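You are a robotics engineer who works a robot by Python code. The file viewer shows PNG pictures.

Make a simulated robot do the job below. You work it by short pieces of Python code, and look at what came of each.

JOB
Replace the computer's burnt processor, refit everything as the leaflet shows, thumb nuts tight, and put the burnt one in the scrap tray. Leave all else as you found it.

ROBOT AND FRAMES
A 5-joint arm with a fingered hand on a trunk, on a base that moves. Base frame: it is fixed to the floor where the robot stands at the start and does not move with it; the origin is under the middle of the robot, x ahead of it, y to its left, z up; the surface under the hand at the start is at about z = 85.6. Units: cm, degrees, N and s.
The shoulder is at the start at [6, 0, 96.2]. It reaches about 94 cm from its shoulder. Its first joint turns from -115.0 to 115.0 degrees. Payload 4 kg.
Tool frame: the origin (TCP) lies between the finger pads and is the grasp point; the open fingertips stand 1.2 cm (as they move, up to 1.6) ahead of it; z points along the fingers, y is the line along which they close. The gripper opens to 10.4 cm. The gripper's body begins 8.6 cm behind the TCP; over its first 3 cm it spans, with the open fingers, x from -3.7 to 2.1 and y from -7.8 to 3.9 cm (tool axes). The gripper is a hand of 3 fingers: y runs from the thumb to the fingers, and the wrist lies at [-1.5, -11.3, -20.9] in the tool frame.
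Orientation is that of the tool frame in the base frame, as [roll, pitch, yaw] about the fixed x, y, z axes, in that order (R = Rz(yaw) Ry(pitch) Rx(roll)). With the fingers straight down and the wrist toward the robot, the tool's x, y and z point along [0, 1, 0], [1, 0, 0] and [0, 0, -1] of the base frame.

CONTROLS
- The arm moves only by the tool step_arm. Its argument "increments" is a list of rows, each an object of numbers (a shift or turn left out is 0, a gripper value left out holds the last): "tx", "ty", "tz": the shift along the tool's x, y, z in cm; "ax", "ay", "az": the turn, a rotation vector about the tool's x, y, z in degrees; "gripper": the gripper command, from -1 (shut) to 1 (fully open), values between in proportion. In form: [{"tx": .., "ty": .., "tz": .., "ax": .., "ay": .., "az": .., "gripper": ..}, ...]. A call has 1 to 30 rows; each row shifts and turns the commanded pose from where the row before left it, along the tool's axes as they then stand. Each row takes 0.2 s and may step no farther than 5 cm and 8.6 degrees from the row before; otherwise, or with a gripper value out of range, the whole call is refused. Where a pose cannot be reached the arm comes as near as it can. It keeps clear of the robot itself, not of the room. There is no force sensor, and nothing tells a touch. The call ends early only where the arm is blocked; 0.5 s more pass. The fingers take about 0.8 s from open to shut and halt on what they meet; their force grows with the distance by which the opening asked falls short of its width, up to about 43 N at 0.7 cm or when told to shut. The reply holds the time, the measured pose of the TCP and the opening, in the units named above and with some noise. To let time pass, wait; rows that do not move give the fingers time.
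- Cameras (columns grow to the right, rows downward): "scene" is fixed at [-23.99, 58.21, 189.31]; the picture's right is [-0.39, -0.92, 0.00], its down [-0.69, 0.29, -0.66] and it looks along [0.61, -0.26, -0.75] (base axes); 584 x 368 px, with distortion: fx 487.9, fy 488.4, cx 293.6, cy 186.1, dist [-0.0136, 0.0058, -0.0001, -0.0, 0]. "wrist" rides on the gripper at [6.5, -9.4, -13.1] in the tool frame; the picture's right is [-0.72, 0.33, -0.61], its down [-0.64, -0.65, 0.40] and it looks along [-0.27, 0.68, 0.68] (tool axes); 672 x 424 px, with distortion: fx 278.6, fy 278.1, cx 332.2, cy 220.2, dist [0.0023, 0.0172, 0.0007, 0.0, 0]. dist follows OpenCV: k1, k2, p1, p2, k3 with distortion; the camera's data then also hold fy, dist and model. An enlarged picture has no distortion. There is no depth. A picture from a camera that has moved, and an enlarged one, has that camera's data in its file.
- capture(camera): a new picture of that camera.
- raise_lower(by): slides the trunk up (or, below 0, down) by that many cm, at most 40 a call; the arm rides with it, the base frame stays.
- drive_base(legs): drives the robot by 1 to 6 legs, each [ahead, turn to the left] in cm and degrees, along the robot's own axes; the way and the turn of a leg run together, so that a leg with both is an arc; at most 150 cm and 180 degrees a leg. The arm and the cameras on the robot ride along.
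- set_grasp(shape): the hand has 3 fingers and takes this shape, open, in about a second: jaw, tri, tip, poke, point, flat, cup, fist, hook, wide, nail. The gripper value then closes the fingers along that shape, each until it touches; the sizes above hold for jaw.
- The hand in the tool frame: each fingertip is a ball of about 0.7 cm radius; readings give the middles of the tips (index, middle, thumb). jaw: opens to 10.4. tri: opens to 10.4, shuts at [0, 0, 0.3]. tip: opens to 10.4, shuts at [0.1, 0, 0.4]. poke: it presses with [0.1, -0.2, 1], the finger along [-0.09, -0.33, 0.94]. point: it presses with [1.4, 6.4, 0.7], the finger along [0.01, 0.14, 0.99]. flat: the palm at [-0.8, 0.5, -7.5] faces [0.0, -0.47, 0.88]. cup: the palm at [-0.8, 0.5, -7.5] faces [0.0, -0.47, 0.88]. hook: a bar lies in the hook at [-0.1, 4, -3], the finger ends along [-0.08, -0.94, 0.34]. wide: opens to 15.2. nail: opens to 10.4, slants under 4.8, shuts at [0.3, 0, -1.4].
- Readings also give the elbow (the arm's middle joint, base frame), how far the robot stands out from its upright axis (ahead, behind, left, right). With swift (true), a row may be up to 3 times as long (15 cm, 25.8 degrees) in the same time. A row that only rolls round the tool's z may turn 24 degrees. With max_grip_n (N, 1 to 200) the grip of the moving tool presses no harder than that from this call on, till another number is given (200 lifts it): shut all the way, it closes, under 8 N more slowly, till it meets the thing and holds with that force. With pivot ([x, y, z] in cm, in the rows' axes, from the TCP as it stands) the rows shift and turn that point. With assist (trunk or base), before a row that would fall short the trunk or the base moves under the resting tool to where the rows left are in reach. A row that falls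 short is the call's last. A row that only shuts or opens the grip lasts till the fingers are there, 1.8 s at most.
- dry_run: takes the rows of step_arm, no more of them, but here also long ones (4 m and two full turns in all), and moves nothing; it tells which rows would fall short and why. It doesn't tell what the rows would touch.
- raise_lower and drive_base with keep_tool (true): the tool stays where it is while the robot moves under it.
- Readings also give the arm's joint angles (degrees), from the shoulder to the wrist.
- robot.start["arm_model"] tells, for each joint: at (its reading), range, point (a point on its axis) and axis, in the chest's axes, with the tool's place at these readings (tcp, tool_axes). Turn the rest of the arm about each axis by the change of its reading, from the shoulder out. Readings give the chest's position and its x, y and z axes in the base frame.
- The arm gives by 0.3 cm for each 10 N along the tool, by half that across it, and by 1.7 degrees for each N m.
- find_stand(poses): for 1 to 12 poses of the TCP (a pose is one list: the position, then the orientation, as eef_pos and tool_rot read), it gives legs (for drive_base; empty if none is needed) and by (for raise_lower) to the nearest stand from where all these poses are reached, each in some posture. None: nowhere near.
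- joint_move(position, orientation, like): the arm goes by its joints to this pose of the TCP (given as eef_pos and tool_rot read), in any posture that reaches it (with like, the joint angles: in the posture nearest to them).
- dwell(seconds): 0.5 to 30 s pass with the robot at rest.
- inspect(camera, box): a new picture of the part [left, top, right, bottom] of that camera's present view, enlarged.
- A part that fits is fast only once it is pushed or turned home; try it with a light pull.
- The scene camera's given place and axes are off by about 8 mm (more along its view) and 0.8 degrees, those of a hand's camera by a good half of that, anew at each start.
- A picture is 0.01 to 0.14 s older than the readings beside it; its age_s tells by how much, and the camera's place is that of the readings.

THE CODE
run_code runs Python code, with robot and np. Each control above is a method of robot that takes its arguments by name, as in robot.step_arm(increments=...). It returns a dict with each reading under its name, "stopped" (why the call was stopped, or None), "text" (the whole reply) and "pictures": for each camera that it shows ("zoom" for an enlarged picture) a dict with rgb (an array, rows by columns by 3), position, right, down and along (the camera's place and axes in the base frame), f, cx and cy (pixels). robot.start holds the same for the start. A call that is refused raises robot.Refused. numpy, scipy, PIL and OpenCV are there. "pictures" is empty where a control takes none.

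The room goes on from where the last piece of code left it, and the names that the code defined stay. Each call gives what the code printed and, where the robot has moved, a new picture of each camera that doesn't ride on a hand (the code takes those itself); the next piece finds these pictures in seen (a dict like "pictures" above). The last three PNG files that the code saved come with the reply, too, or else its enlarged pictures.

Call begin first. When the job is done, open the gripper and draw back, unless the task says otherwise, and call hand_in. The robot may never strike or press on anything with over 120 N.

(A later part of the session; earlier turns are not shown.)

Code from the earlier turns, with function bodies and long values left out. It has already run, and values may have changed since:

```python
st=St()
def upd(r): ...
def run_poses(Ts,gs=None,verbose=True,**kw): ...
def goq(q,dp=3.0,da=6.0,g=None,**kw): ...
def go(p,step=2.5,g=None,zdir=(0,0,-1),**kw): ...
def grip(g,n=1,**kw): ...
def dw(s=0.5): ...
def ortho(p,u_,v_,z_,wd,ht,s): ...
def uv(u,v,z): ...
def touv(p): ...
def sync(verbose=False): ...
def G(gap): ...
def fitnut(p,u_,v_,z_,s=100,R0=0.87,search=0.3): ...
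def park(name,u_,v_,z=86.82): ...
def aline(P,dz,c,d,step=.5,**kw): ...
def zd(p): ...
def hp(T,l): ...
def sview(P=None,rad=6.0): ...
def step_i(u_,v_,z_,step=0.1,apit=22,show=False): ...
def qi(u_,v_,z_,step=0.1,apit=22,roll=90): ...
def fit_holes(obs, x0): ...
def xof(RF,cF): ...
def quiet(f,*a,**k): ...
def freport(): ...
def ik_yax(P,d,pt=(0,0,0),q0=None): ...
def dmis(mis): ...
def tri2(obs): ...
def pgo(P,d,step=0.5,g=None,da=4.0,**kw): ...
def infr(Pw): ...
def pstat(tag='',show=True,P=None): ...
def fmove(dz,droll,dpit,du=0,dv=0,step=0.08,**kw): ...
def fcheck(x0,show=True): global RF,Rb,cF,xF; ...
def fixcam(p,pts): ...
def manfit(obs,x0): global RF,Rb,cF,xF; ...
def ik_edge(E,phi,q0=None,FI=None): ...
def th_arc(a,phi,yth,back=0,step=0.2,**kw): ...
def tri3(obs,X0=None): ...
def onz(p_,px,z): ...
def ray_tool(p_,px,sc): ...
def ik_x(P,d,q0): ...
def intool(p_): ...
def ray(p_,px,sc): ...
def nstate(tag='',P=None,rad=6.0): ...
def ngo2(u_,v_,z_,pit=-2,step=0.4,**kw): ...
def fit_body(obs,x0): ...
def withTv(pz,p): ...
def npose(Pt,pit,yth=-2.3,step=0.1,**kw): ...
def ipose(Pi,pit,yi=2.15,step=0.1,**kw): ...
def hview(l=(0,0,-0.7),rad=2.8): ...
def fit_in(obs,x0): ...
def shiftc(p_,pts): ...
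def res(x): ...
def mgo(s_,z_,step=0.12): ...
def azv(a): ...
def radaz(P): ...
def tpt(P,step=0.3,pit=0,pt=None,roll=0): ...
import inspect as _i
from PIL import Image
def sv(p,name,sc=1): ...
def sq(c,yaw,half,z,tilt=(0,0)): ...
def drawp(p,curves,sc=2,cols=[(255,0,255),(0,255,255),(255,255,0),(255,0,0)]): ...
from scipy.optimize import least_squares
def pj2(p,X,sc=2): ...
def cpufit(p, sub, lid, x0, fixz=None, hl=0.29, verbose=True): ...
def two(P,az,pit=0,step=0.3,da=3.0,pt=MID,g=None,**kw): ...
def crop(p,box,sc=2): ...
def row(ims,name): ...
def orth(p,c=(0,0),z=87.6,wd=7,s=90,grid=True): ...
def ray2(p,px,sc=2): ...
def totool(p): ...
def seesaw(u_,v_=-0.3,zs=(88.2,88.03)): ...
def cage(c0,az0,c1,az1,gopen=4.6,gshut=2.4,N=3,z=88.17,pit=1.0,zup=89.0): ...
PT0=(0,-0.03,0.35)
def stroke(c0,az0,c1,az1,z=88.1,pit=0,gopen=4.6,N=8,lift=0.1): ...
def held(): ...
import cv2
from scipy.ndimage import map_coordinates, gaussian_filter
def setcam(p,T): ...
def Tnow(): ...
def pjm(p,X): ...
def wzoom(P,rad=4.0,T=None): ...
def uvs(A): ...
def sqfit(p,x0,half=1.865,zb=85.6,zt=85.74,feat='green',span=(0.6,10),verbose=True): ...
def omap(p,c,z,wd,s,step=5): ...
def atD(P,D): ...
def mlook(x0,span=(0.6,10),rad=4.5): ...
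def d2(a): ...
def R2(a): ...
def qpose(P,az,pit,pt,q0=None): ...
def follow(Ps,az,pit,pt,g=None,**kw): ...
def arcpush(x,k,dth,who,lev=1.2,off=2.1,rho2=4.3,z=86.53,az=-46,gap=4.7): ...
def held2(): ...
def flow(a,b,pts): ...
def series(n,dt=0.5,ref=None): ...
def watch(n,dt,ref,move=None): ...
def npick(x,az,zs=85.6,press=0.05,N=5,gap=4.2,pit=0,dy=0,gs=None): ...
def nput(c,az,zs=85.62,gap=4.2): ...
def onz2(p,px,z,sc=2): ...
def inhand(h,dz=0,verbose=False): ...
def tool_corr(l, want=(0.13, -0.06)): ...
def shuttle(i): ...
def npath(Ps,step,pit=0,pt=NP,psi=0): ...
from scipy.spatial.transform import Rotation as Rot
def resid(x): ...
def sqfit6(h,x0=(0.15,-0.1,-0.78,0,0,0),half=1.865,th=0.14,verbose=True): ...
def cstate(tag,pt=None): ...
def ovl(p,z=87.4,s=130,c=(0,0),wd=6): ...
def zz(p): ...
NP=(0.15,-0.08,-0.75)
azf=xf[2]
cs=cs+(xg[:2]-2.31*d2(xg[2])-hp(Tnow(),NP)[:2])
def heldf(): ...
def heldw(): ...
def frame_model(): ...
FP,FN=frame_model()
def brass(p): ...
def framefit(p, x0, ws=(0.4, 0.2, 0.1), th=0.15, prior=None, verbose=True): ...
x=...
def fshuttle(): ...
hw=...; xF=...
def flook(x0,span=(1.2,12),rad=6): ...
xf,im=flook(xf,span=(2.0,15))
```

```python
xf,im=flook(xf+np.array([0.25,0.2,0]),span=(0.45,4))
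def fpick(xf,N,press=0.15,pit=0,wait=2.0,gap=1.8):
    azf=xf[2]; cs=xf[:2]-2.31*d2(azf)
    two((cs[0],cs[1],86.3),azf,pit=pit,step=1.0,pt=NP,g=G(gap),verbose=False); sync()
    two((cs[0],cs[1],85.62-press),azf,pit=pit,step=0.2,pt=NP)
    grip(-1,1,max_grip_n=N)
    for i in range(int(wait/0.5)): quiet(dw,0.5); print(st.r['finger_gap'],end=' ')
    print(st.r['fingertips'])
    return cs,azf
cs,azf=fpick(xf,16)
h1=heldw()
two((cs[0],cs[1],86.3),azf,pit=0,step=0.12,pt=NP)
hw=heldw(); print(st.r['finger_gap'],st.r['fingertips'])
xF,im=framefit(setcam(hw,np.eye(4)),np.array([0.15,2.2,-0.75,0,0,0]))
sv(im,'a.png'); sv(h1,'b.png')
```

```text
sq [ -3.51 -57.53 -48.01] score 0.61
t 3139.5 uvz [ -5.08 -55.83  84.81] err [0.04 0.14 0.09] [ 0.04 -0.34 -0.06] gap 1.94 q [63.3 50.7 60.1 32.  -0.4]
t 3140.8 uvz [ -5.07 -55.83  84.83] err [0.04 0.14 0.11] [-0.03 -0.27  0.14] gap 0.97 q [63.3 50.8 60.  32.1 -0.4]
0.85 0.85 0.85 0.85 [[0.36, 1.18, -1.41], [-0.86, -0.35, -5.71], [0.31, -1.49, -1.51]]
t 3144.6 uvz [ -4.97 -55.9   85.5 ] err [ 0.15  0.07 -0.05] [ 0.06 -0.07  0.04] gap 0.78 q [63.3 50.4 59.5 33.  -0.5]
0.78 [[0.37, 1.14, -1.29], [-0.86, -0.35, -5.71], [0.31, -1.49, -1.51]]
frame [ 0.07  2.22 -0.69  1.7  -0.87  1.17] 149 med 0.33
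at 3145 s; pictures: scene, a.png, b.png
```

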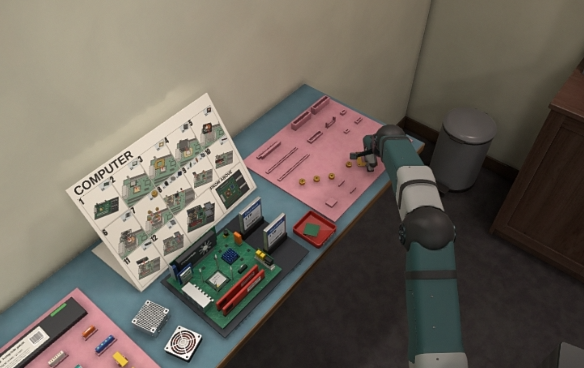

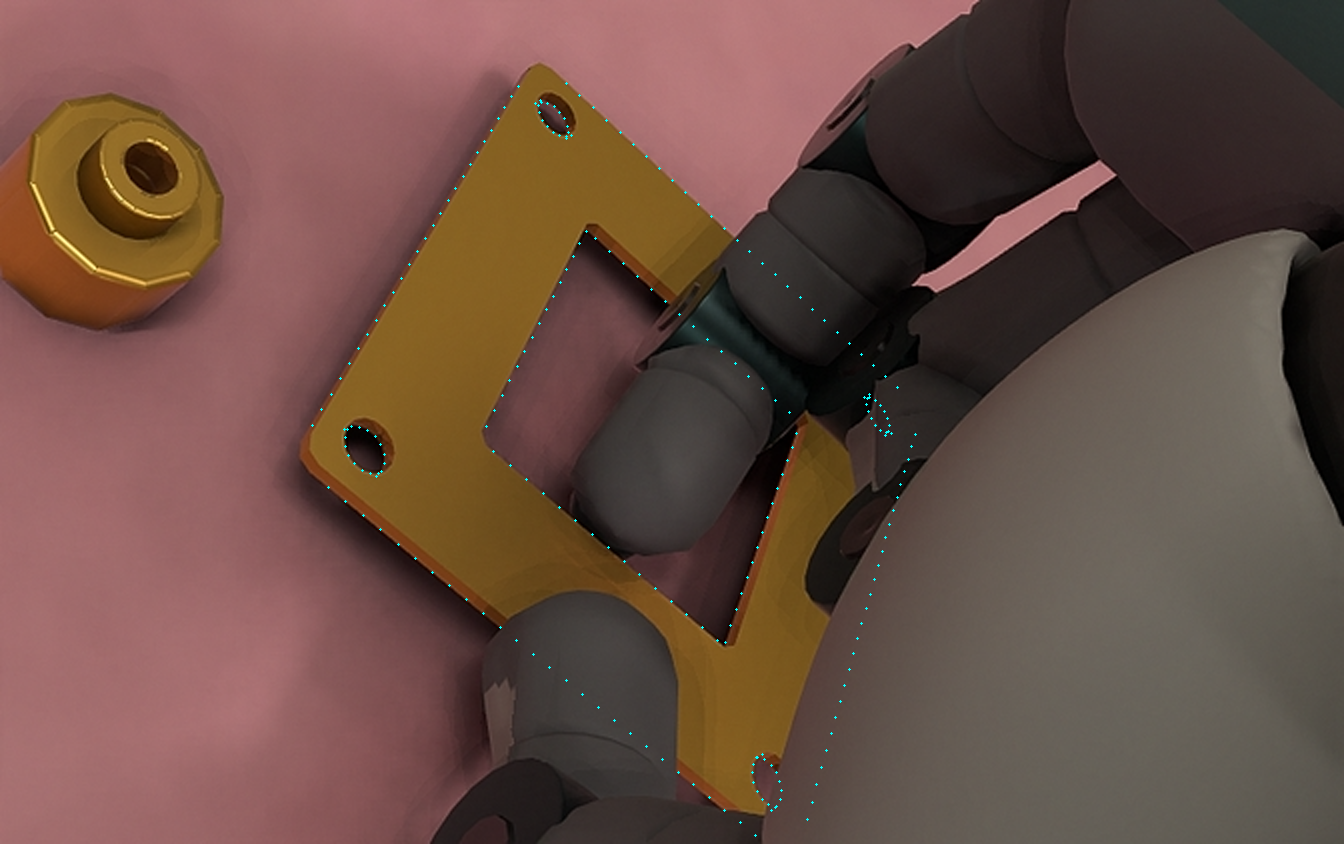

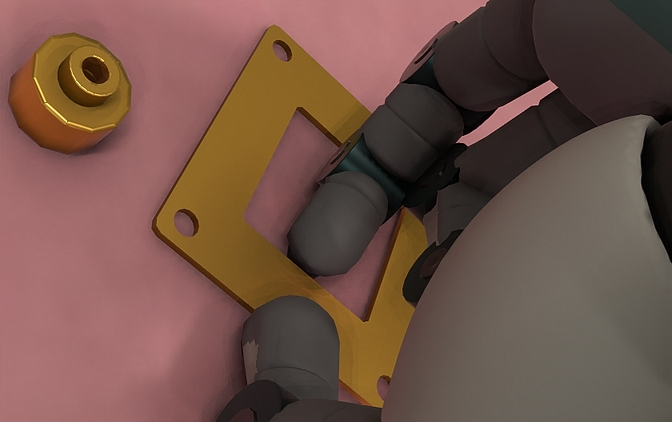

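```python
def nutxy(p,c,z=86.9,R=0.87):
    # centre of a nut's top face from its hole (dark) in a top view
    s=120; im=np.ascontiguousarray(ortho(p,c[0],c[1],z,3.2,3.2,s)); return im
pn=wzoom(uv(1.3,-43,86.9),5)
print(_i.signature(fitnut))
ims=[]
for c_ in ((-0.06,-44.8),(2.6,-41.3)):
    im=nutxy(pn,c_); n=im.shape[0]; cv2.drawMarker(im,(n//2,n//2),(255,0,255),cv2.MARKER_CROSS,20,1); ims.append(im)
    try: print(fitnut(pn,c_[0],c_[1],86.9))
    except Exception as e: print('ERR',e)
row(ims,'a.png'); print(st.r['finger_gap'])
```

```text
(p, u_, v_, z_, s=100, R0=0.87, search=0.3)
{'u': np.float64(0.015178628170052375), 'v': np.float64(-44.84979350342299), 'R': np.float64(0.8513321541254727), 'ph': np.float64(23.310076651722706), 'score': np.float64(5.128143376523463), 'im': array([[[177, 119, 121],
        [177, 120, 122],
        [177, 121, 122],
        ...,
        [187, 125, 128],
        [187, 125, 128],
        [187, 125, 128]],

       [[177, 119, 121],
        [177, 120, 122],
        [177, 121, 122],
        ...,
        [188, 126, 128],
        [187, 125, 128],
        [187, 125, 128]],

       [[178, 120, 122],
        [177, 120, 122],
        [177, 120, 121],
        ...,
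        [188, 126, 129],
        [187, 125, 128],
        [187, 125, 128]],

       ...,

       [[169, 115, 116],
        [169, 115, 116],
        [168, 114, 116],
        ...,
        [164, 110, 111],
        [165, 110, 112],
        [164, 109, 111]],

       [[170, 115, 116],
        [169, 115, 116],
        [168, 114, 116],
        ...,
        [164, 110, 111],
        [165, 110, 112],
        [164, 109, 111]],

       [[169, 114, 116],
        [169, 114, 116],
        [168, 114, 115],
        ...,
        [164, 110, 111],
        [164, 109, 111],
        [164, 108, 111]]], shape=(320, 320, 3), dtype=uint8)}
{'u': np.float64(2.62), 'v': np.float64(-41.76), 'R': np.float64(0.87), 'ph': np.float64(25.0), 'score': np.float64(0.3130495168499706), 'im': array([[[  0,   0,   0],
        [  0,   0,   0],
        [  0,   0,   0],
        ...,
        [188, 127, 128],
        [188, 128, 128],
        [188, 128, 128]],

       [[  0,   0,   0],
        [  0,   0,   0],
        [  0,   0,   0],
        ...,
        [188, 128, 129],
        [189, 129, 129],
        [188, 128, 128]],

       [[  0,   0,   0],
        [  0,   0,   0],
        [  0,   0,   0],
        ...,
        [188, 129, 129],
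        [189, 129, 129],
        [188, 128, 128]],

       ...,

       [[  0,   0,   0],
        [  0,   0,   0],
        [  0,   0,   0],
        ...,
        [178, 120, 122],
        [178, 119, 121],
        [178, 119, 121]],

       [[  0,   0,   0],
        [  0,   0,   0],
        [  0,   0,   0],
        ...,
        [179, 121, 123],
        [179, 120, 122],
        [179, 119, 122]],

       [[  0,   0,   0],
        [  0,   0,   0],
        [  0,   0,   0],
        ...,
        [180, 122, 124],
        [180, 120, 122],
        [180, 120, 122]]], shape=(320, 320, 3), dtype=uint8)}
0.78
at 3145 s; pictures: a.png
```

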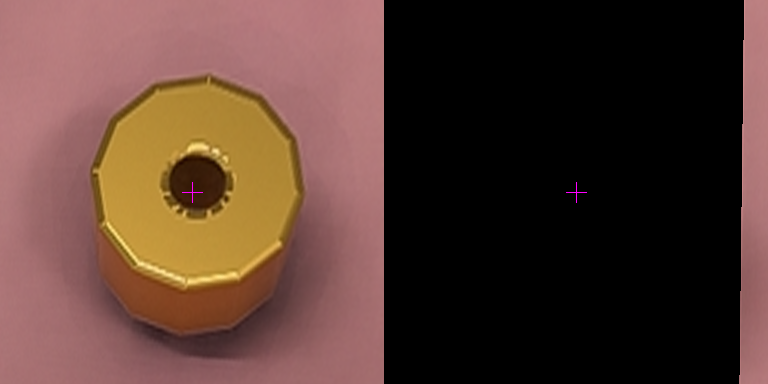

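```python
FC=(0.07,2.22,-0.54)
MN=np.array([1.33,-43.1])
cur=hp(st.Tc,FC); print(cur)
npath([(cur[0],cur[1],87.35)],0.2,pt=FC)
print(st.r['finger_gap'])
npath([(MN[0],MN[1],87.35)],0.5,pt=FC)
print(st.r['finger_gap'])
hw=heldw()
if st.r['finger_gap']>0.3: xF,im=framefit(setcam(hw,np.eye(4)),xF); sv(im,'a.png')
else: sv(robot.capture(camera='wrist')['pictures']['wrist'],'a.png',2)
sv(sview(uv(MN[0],MN[1],87),rad=7),'b.png',1.5)
```

```text
[ -3.58 -57.57  86.09]
t 3146.4 uvz [ -5.22 -55.79  86.84] err [-0.12  0.16  0.03] [ 0.07 -0.06 -0.02] gap 0.78 q [63.3 49.5 59.1 34.4  0.2]
0.78
t 3153.3 uvz [ -0.43 -41.79  86.96] err [0.04 0.01 0.15] [-0.1  -0.29 -0.06] gap 0.0 q [52.5 38.  79.3 25.3  0.2]
0.0
at 3153 s; pictures: scene, a.png, b.png
```

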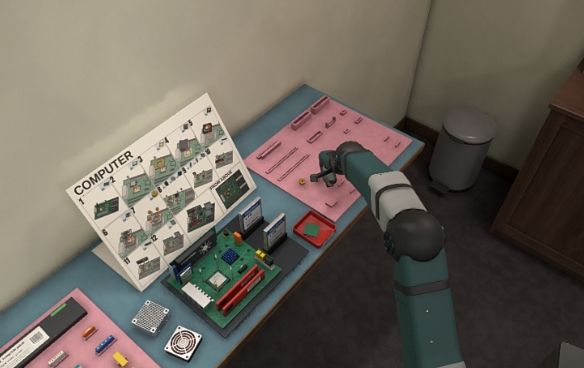

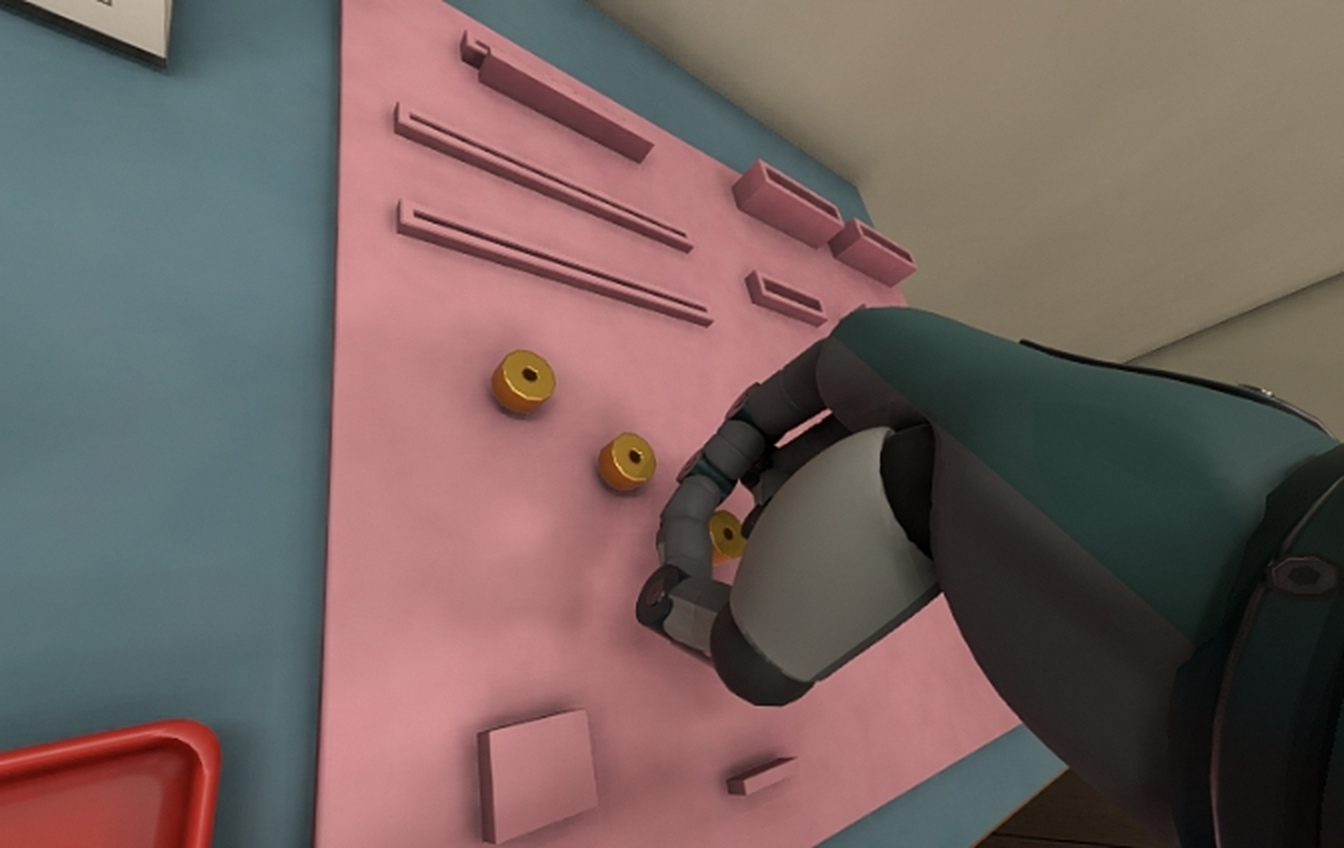

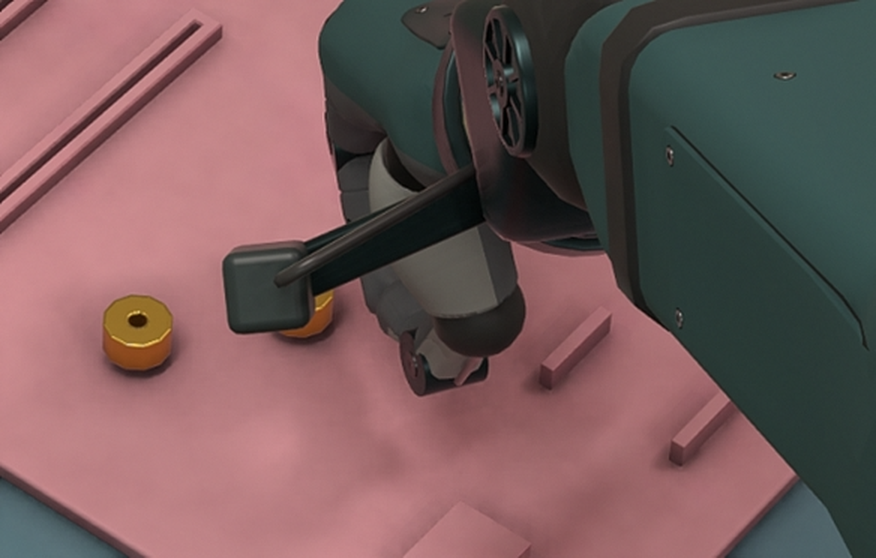

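```python
npath([(-2,-40,94)],1.5); grip(G(1.9),2)
go(uv(-4,-47,96),step=2.5); sync()
w=setcam(robot.capture(camera='wrist')['pictures']['wrist'],Tnow())
sv(w,'a.png',2)
go(uv(-2,-33,99),step=4)
sv(sview(uv(-1,-52,86),rad=10),'b.png',2)
```

```text
t 3154.7 uvz [ -1.85 -40.2   93.2 ] err [ 0.21 -0.03 -0.05] [-0.   -0.48 -0.13] gap 0.0 q [52.2 30.6 81.  31.   0.5]
t 3155.9 uvz [ -1.84 -40.21  93.19] err [ 0.23 -0.04 -0.06] [-0.   -0.48 -0.23] gap 1.93 q [52.2 30.6 80.9 31.1  0.5]
t 3157.2 uvz [ -3.79 -47.02  96.04] err [ 0.21 -0.02  0.04] [0.14 0.01 0.15] gap 1.93 q [57.6 35.1 68.6 39.4  0.1]
t 3158.5 uvz [ -2.29 -33.14  99.01] err [-0.29 -0.14  0.01] [-0.08  0.05  0.01] gap 1.93 q [47.2 21.4 85.2 36.4 -0.2]
at 3159 s; pictures: scene, a.png, b.png
```

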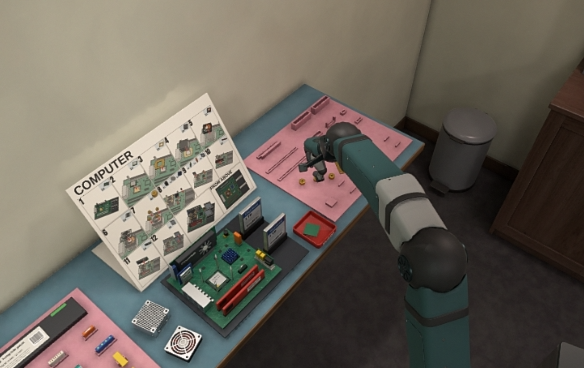

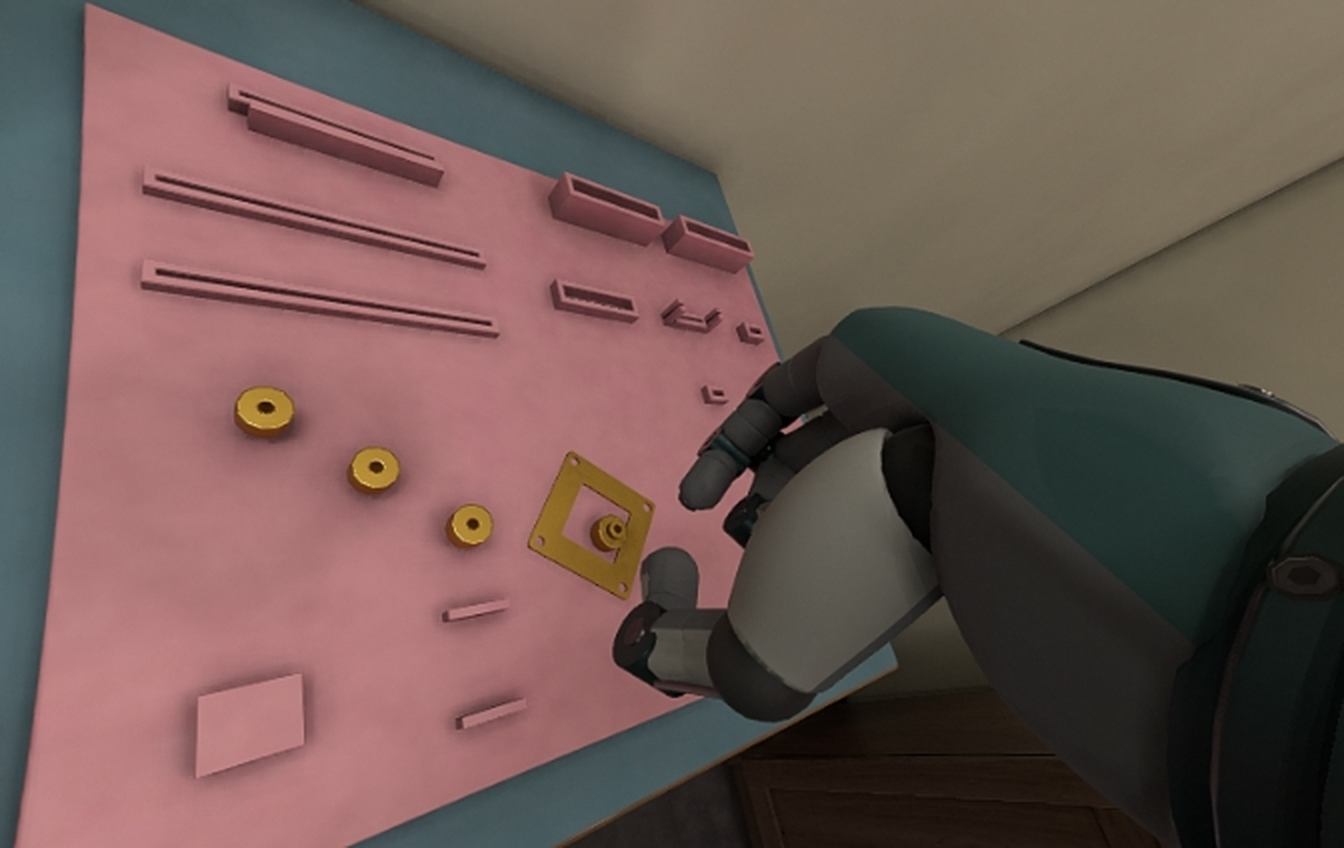

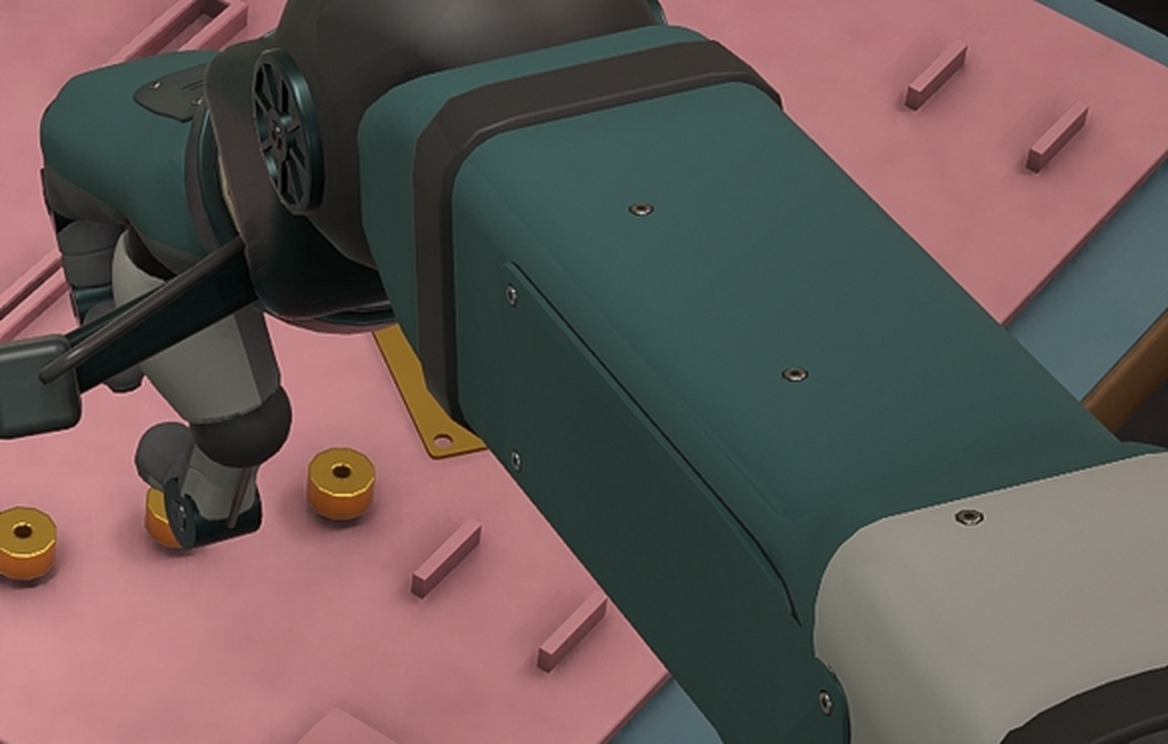

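```python
npath([(-3,-44,95),(-3.5,-49,90.5)],3); sync()
xf,im=flook((-0.2,-51.2,-44),span=(1.5,12))
xf,im=flook(xf,span=(0.45,4))
pw=wzoom(uv(xf[0],xf[1],85.9),4.5)
o1=omap(pw,xf[:2],86.9,10,80,step=1)
sv(im,'a.png',1.5); sv(o1,'b.png')
```

```text
t 3160.7 uvz [ -3.73 -49.09  89.66] err [-0.15  0.07 -0.09] [ 0.09 -0.06  0.11] gap 1.93 q [58.8 40.3 70.4 32.1  0. ]
sq [ -0.27 -51.87 -35.07] score 0.45
sq [ -0.27 -51.87 -35.05] score 0.46
at 3161 s; pictures: scene, a.png, b.png
```

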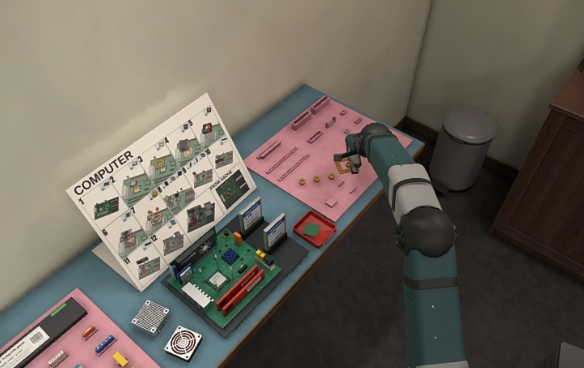

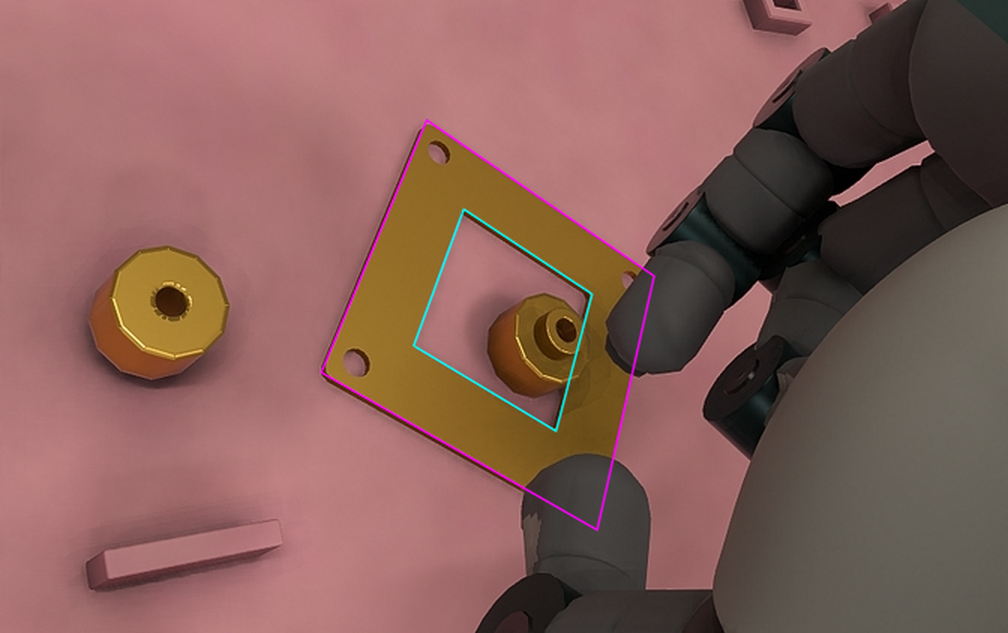

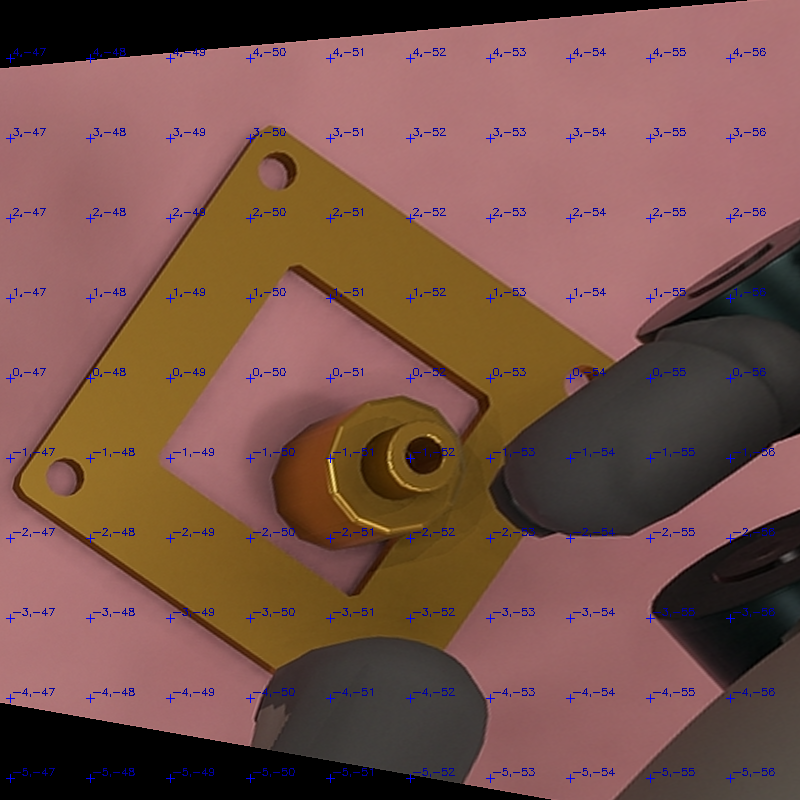

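```python
import time, inspect as _i
r=robot.capture(camera='wrist')
print({k:v for k,v in r.items() if k not in('pictures','text')})
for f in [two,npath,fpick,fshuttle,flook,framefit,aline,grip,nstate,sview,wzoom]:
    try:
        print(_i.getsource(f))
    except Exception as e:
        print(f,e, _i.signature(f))
```

```text
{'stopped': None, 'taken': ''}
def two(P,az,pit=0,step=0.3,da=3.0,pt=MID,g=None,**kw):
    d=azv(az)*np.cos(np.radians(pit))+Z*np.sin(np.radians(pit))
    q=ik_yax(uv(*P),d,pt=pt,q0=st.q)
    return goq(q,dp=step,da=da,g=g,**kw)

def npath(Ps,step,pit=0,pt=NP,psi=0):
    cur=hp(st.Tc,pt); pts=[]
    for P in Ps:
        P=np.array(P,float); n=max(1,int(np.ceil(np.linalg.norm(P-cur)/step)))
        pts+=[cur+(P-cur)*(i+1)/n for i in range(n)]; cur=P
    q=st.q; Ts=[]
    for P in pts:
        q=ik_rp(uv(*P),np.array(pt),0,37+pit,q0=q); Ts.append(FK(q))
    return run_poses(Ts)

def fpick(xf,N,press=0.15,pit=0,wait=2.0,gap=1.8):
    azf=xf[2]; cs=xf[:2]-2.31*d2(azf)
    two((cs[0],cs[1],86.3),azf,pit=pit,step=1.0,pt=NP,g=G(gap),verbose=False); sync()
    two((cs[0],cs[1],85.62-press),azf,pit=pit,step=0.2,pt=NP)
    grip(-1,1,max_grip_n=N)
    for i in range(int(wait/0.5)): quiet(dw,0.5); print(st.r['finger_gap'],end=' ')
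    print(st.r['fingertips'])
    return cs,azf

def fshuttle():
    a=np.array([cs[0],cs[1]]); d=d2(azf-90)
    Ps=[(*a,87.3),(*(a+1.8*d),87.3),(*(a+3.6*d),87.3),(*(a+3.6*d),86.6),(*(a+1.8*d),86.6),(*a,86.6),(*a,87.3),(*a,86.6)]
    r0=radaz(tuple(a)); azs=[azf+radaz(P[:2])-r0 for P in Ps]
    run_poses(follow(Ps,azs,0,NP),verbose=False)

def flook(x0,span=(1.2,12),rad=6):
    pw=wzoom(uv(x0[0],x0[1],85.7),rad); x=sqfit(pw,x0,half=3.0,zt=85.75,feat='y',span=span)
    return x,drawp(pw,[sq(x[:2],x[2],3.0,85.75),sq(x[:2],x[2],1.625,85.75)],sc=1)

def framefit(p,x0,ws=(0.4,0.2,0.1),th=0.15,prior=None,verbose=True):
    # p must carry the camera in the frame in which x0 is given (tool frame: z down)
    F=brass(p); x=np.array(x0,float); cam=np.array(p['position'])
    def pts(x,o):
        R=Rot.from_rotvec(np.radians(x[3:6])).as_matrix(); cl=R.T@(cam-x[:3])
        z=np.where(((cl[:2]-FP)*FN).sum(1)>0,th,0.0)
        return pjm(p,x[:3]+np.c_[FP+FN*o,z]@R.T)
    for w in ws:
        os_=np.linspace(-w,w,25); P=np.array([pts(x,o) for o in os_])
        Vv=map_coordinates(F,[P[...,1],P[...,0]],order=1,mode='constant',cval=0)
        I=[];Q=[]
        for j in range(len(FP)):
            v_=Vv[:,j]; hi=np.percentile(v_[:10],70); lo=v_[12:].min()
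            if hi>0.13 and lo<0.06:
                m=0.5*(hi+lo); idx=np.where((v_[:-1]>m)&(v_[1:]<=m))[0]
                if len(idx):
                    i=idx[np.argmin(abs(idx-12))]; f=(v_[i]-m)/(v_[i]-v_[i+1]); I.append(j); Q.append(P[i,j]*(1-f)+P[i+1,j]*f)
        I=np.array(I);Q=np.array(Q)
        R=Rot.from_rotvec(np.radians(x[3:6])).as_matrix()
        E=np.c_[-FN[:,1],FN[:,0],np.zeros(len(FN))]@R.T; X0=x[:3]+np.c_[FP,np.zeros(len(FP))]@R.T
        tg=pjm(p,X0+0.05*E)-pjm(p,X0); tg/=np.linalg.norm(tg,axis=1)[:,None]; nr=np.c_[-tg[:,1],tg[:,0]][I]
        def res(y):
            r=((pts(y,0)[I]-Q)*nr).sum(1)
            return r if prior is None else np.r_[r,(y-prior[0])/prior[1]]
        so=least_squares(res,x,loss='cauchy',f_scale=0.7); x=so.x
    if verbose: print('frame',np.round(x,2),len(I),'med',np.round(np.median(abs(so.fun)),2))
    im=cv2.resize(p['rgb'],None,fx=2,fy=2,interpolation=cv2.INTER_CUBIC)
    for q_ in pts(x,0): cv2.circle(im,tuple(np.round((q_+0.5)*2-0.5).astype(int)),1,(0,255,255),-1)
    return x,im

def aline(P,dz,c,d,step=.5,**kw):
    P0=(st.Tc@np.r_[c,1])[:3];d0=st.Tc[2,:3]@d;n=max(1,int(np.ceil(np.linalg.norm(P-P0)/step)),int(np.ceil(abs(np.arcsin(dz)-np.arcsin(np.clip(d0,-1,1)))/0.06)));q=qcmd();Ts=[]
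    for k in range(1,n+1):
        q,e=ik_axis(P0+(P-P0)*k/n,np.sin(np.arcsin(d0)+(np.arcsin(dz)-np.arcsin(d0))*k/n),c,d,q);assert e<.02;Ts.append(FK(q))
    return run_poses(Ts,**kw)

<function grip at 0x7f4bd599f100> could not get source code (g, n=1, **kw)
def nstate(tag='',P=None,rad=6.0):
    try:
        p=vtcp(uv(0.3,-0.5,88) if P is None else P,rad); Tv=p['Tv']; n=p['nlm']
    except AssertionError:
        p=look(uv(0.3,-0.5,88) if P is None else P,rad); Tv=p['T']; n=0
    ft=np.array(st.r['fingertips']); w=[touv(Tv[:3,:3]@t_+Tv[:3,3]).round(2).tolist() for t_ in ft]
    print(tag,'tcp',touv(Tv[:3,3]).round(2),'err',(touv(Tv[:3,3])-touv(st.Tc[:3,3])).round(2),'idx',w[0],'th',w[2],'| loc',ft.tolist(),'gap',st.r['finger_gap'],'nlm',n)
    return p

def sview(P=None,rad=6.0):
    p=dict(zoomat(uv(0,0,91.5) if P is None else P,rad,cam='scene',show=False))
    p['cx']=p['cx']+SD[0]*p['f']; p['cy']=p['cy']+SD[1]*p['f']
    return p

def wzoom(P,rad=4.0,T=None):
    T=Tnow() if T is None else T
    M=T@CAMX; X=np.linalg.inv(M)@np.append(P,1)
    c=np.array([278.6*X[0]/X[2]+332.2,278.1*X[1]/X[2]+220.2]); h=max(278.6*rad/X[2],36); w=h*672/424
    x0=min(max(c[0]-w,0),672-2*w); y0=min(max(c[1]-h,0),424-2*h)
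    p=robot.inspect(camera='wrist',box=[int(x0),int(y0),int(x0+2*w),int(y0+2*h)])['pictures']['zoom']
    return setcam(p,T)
at 3161 s; pictures: none, as the robot has not moved
```

```python
p1=sview(uv(0,-48,86),14); sv(p1,'a.png',1)
p2=wzoom(uv(0,-50,86),9); sv(p2,'b.png',1)
p3=robot.capture(camera='scene')['pictures']['scene']; sv(p3,'c.png',2)
print(st.r['fingertips'], st.r['finger_gap'], touv(st.T[:3,3]))
```

```text
[[0.28, 1.72, -1.37], [-0.82, -0.42, -4.69], [0.32, -1.81, -1.41]] 1.93 [ -3.73 -49.09  89.66]
at 3161 s; pictures: a.png, b.png, c.png
```

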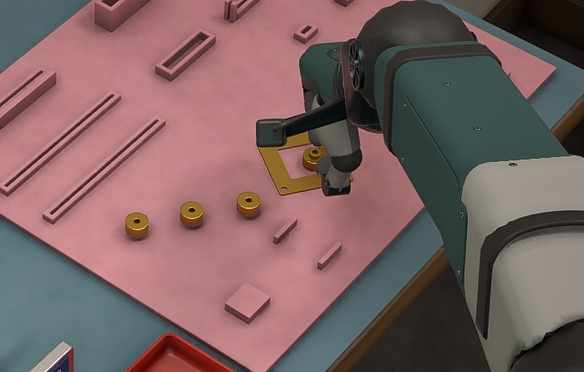

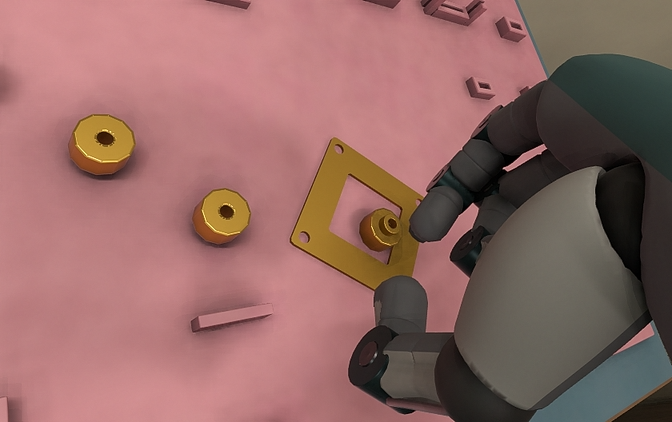

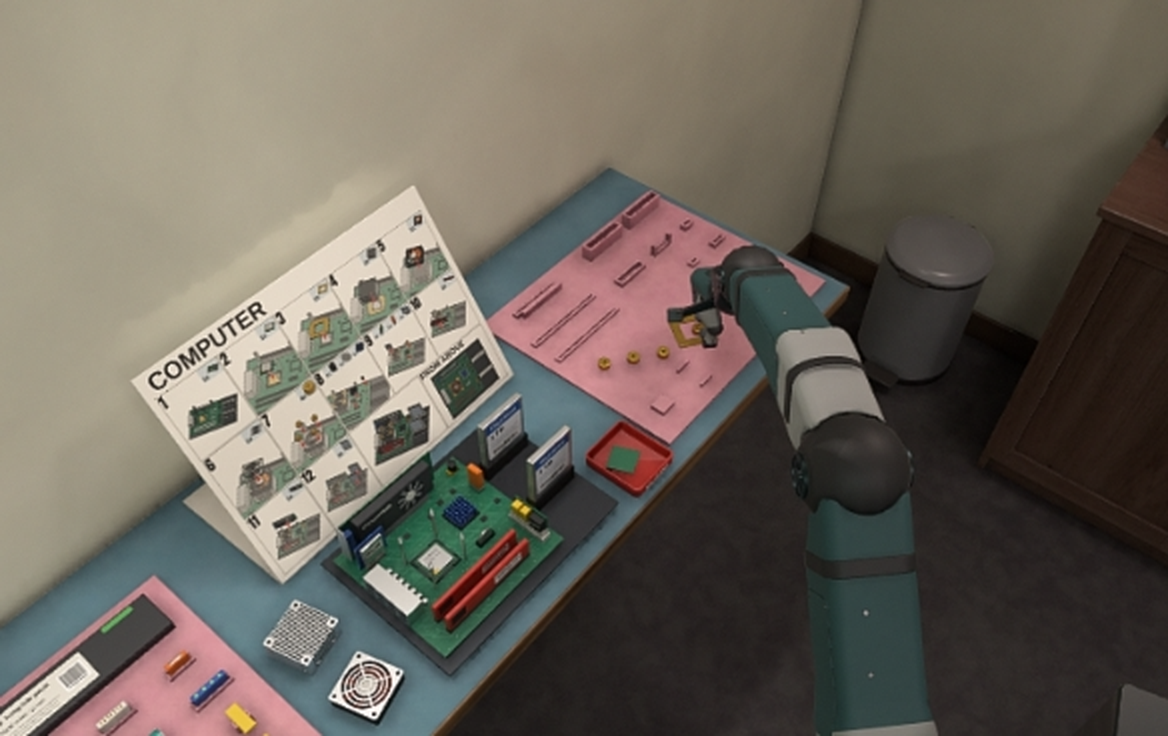

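```python
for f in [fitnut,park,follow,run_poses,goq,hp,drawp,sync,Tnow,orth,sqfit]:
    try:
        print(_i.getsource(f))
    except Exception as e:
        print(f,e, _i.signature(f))
def circ(c,r,z,n=24): 
    return np.array([uv(c[0]+r*np.cos(a),c[1]+r*np.sin(a),z) for a in np.linspace(0,2*np.pi,n+1)])
print(type(sq((0,0),0,1,85)), np.array(sq((0,0),0,1,85)).shape)
```

```text
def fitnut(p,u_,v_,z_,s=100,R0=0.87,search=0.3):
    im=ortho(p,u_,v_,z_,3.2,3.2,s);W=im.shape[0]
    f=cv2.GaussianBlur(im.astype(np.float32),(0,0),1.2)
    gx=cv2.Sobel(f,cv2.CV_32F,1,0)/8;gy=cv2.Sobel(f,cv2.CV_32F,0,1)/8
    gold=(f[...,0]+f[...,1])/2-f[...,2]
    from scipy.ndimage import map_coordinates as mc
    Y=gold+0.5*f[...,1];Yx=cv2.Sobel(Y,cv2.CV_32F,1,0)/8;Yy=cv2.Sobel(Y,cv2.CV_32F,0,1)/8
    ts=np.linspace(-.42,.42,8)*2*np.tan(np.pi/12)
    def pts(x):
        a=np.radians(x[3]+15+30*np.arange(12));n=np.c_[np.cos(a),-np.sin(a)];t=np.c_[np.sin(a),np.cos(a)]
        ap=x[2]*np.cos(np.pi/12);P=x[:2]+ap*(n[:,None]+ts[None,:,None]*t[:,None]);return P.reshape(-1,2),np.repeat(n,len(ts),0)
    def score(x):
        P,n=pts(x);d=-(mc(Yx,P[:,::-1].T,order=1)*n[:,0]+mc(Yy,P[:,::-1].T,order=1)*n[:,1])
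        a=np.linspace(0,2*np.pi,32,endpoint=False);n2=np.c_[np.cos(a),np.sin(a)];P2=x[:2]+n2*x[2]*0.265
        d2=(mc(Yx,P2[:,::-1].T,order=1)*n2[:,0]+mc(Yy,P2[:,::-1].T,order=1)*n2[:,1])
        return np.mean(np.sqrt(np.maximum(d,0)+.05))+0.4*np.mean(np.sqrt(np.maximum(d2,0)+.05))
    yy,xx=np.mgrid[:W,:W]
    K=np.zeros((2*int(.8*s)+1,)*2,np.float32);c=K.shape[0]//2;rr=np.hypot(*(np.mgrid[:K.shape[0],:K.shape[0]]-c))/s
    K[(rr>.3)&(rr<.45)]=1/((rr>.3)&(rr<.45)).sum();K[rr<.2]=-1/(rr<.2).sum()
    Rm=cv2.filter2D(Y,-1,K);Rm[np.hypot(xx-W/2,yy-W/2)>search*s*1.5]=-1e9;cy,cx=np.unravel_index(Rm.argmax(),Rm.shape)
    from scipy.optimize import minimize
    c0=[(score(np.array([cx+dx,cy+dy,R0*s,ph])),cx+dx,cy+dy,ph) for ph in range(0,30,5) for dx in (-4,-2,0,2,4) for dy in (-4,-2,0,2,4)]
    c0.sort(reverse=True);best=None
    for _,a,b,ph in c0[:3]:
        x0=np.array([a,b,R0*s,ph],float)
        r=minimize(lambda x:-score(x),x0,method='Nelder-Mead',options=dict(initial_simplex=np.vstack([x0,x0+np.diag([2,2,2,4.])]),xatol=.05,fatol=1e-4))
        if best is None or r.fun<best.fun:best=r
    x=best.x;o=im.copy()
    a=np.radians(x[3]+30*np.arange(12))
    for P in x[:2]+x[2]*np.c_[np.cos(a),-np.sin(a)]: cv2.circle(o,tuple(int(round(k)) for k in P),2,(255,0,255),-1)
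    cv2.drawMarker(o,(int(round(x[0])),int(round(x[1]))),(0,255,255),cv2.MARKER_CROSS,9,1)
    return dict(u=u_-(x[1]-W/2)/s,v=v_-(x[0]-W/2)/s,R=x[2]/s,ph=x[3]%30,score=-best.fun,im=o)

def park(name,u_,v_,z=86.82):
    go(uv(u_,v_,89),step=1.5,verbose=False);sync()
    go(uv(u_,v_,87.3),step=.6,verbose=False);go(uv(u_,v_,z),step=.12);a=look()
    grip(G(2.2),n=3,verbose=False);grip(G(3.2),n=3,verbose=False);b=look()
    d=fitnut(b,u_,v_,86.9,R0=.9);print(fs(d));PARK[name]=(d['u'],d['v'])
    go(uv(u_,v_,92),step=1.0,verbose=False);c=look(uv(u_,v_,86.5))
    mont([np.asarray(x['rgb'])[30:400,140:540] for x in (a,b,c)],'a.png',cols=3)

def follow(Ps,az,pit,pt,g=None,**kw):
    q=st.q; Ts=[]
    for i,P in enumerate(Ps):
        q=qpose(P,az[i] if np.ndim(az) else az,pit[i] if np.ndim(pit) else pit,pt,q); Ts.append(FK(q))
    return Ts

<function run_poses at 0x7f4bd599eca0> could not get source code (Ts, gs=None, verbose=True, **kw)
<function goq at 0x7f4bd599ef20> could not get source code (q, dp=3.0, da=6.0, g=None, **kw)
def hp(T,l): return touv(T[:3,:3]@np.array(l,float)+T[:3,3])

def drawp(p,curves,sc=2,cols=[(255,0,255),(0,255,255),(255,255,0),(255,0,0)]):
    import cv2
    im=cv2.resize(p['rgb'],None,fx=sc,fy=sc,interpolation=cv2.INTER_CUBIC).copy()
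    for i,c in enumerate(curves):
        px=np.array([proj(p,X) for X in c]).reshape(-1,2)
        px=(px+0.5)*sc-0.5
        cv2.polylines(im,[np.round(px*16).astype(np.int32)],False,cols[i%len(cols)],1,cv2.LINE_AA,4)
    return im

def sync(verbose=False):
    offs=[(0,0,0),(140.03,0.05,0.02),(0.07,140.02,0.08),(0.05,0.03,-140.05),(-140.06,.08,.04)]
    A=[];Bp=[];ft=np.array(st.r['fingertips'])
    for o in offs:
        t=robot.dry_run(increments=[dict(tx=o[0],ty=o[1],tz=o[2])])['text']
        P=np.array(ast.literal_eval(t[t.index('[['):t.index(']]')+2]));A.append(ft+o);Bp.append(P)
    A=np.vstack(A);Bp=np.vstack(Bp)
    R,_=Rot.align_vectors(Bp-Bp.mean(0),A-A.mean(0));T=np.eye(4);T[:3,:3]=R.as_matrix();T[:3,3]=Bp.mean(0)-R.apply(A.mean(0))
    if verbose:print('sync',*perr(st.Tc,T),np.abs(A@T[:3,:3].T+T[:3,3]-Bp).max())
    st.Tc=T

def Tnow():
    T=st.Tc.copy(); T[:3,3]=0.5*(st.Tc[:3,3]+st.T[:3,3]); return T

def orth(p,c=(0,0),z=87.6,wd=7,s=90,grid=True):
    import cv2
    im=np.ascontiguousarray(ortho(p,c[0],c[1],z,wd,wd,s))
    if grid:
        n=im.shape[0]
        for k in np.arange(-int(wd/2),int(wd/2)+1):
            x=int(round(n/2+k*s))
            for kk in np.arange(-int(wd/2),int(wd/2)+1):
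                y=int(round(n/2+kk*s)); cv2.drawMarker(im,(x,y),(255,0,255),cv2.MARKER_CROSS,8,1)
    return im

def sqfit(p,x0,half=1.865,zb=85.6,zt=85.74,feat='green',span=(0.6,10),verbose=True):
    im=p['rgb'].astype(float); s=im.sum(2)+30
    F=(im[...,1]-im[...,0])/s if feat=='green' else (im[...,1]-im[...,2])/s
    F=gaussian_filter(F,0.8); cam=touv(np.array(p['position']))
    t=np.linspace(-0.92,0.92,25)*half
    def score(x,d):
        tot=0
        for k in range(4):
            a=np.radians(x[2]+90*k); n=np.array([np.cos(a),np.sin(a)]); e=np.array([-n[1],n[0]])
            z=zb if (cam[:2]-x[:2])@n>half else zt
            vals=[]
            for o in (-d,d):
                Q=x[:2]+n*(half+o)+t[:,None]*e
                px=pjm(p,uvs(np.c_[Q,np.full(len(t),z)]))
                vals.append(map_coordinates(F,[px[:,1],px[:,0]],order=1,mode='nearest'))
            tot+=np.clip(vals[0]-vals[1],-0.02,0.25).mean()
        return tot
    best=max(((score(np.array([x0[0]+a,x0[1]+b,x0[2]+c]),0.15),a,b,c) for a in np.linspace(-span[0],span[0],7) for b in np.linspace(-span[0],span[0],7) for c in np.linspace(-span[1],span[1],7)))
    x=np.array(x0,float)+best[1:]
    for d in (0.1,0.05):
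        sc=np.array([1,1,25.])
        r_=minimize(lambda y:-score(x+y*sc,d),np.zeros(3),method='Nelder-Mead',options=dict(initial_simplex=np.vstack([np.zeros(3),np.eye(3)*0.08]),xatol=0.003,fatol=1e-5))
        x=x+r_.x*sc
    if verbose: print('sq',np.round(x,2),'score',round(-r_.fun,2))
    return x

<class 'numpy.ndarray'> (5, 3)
at 3161 s; pictures: none, as the robot has not moved
```

```python
sync()
npath([(-1.0,-52.1,90.8)],1.2); 
r=robot.set_grasp(shape='tip'); upd(r); st.g=1.0
sync(); grip(G(3.0),2,max_grip_n=4)
npath([(-0.97,-52.17,88.6)],0.8,pt=PT0); sync()
pw=wzoom(uv(-0.97,-52.17,86.3),4.5)
xf=sqfit(pw,[-0.27,-51.87,-35],half=3.0,zt=85.75,feat='y',span=(0.4,4))
c=(-0.97,-52.17)
im=drawp(pw,[circ(c,0.9,86.5),circ(c,0.46,86.9),sq(xf[:2],xf[2],3.0,85.75),sq(xf[:2],xf[2],1.625,85.75)],sc=2)
Image.fromarray(im).save('a.png'); print(st.r['fingertips'])
```

```text
t 3162.0 uvz [ -1.06 -52.44  89.99] err [ 0.02 -0.18 -0.06] [ 0.07  0.08 -0.02] gap 1.93 q [59.2 49.1 54.4 39.5  0. ]
t 3165.0 uvz [ -1.06 -52.42  89.97] err [ 0.03 -0.14 -0.01] [ 0.01  0.01 -0.01] gap 3.06 q [59.2 49.  54.7 39.3  0. ]
t 3165.7 uvz [ -0.99 -52.23  88.92] err [-0.05 -0.03 -0.03] [ 0.07 -0.06 -0.13] gap 3.13 q [59.1 49.5 55.6 37.9  0.1]
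sq [ -0.29 -51.85 -34.69] score 0.61
[[-0.01, 2.16, 0.37], [-0.88, -0.37, -4.68], [-0.01, -2.3, 0.28]]
at 3166 s; pictures: scene, a.png
```

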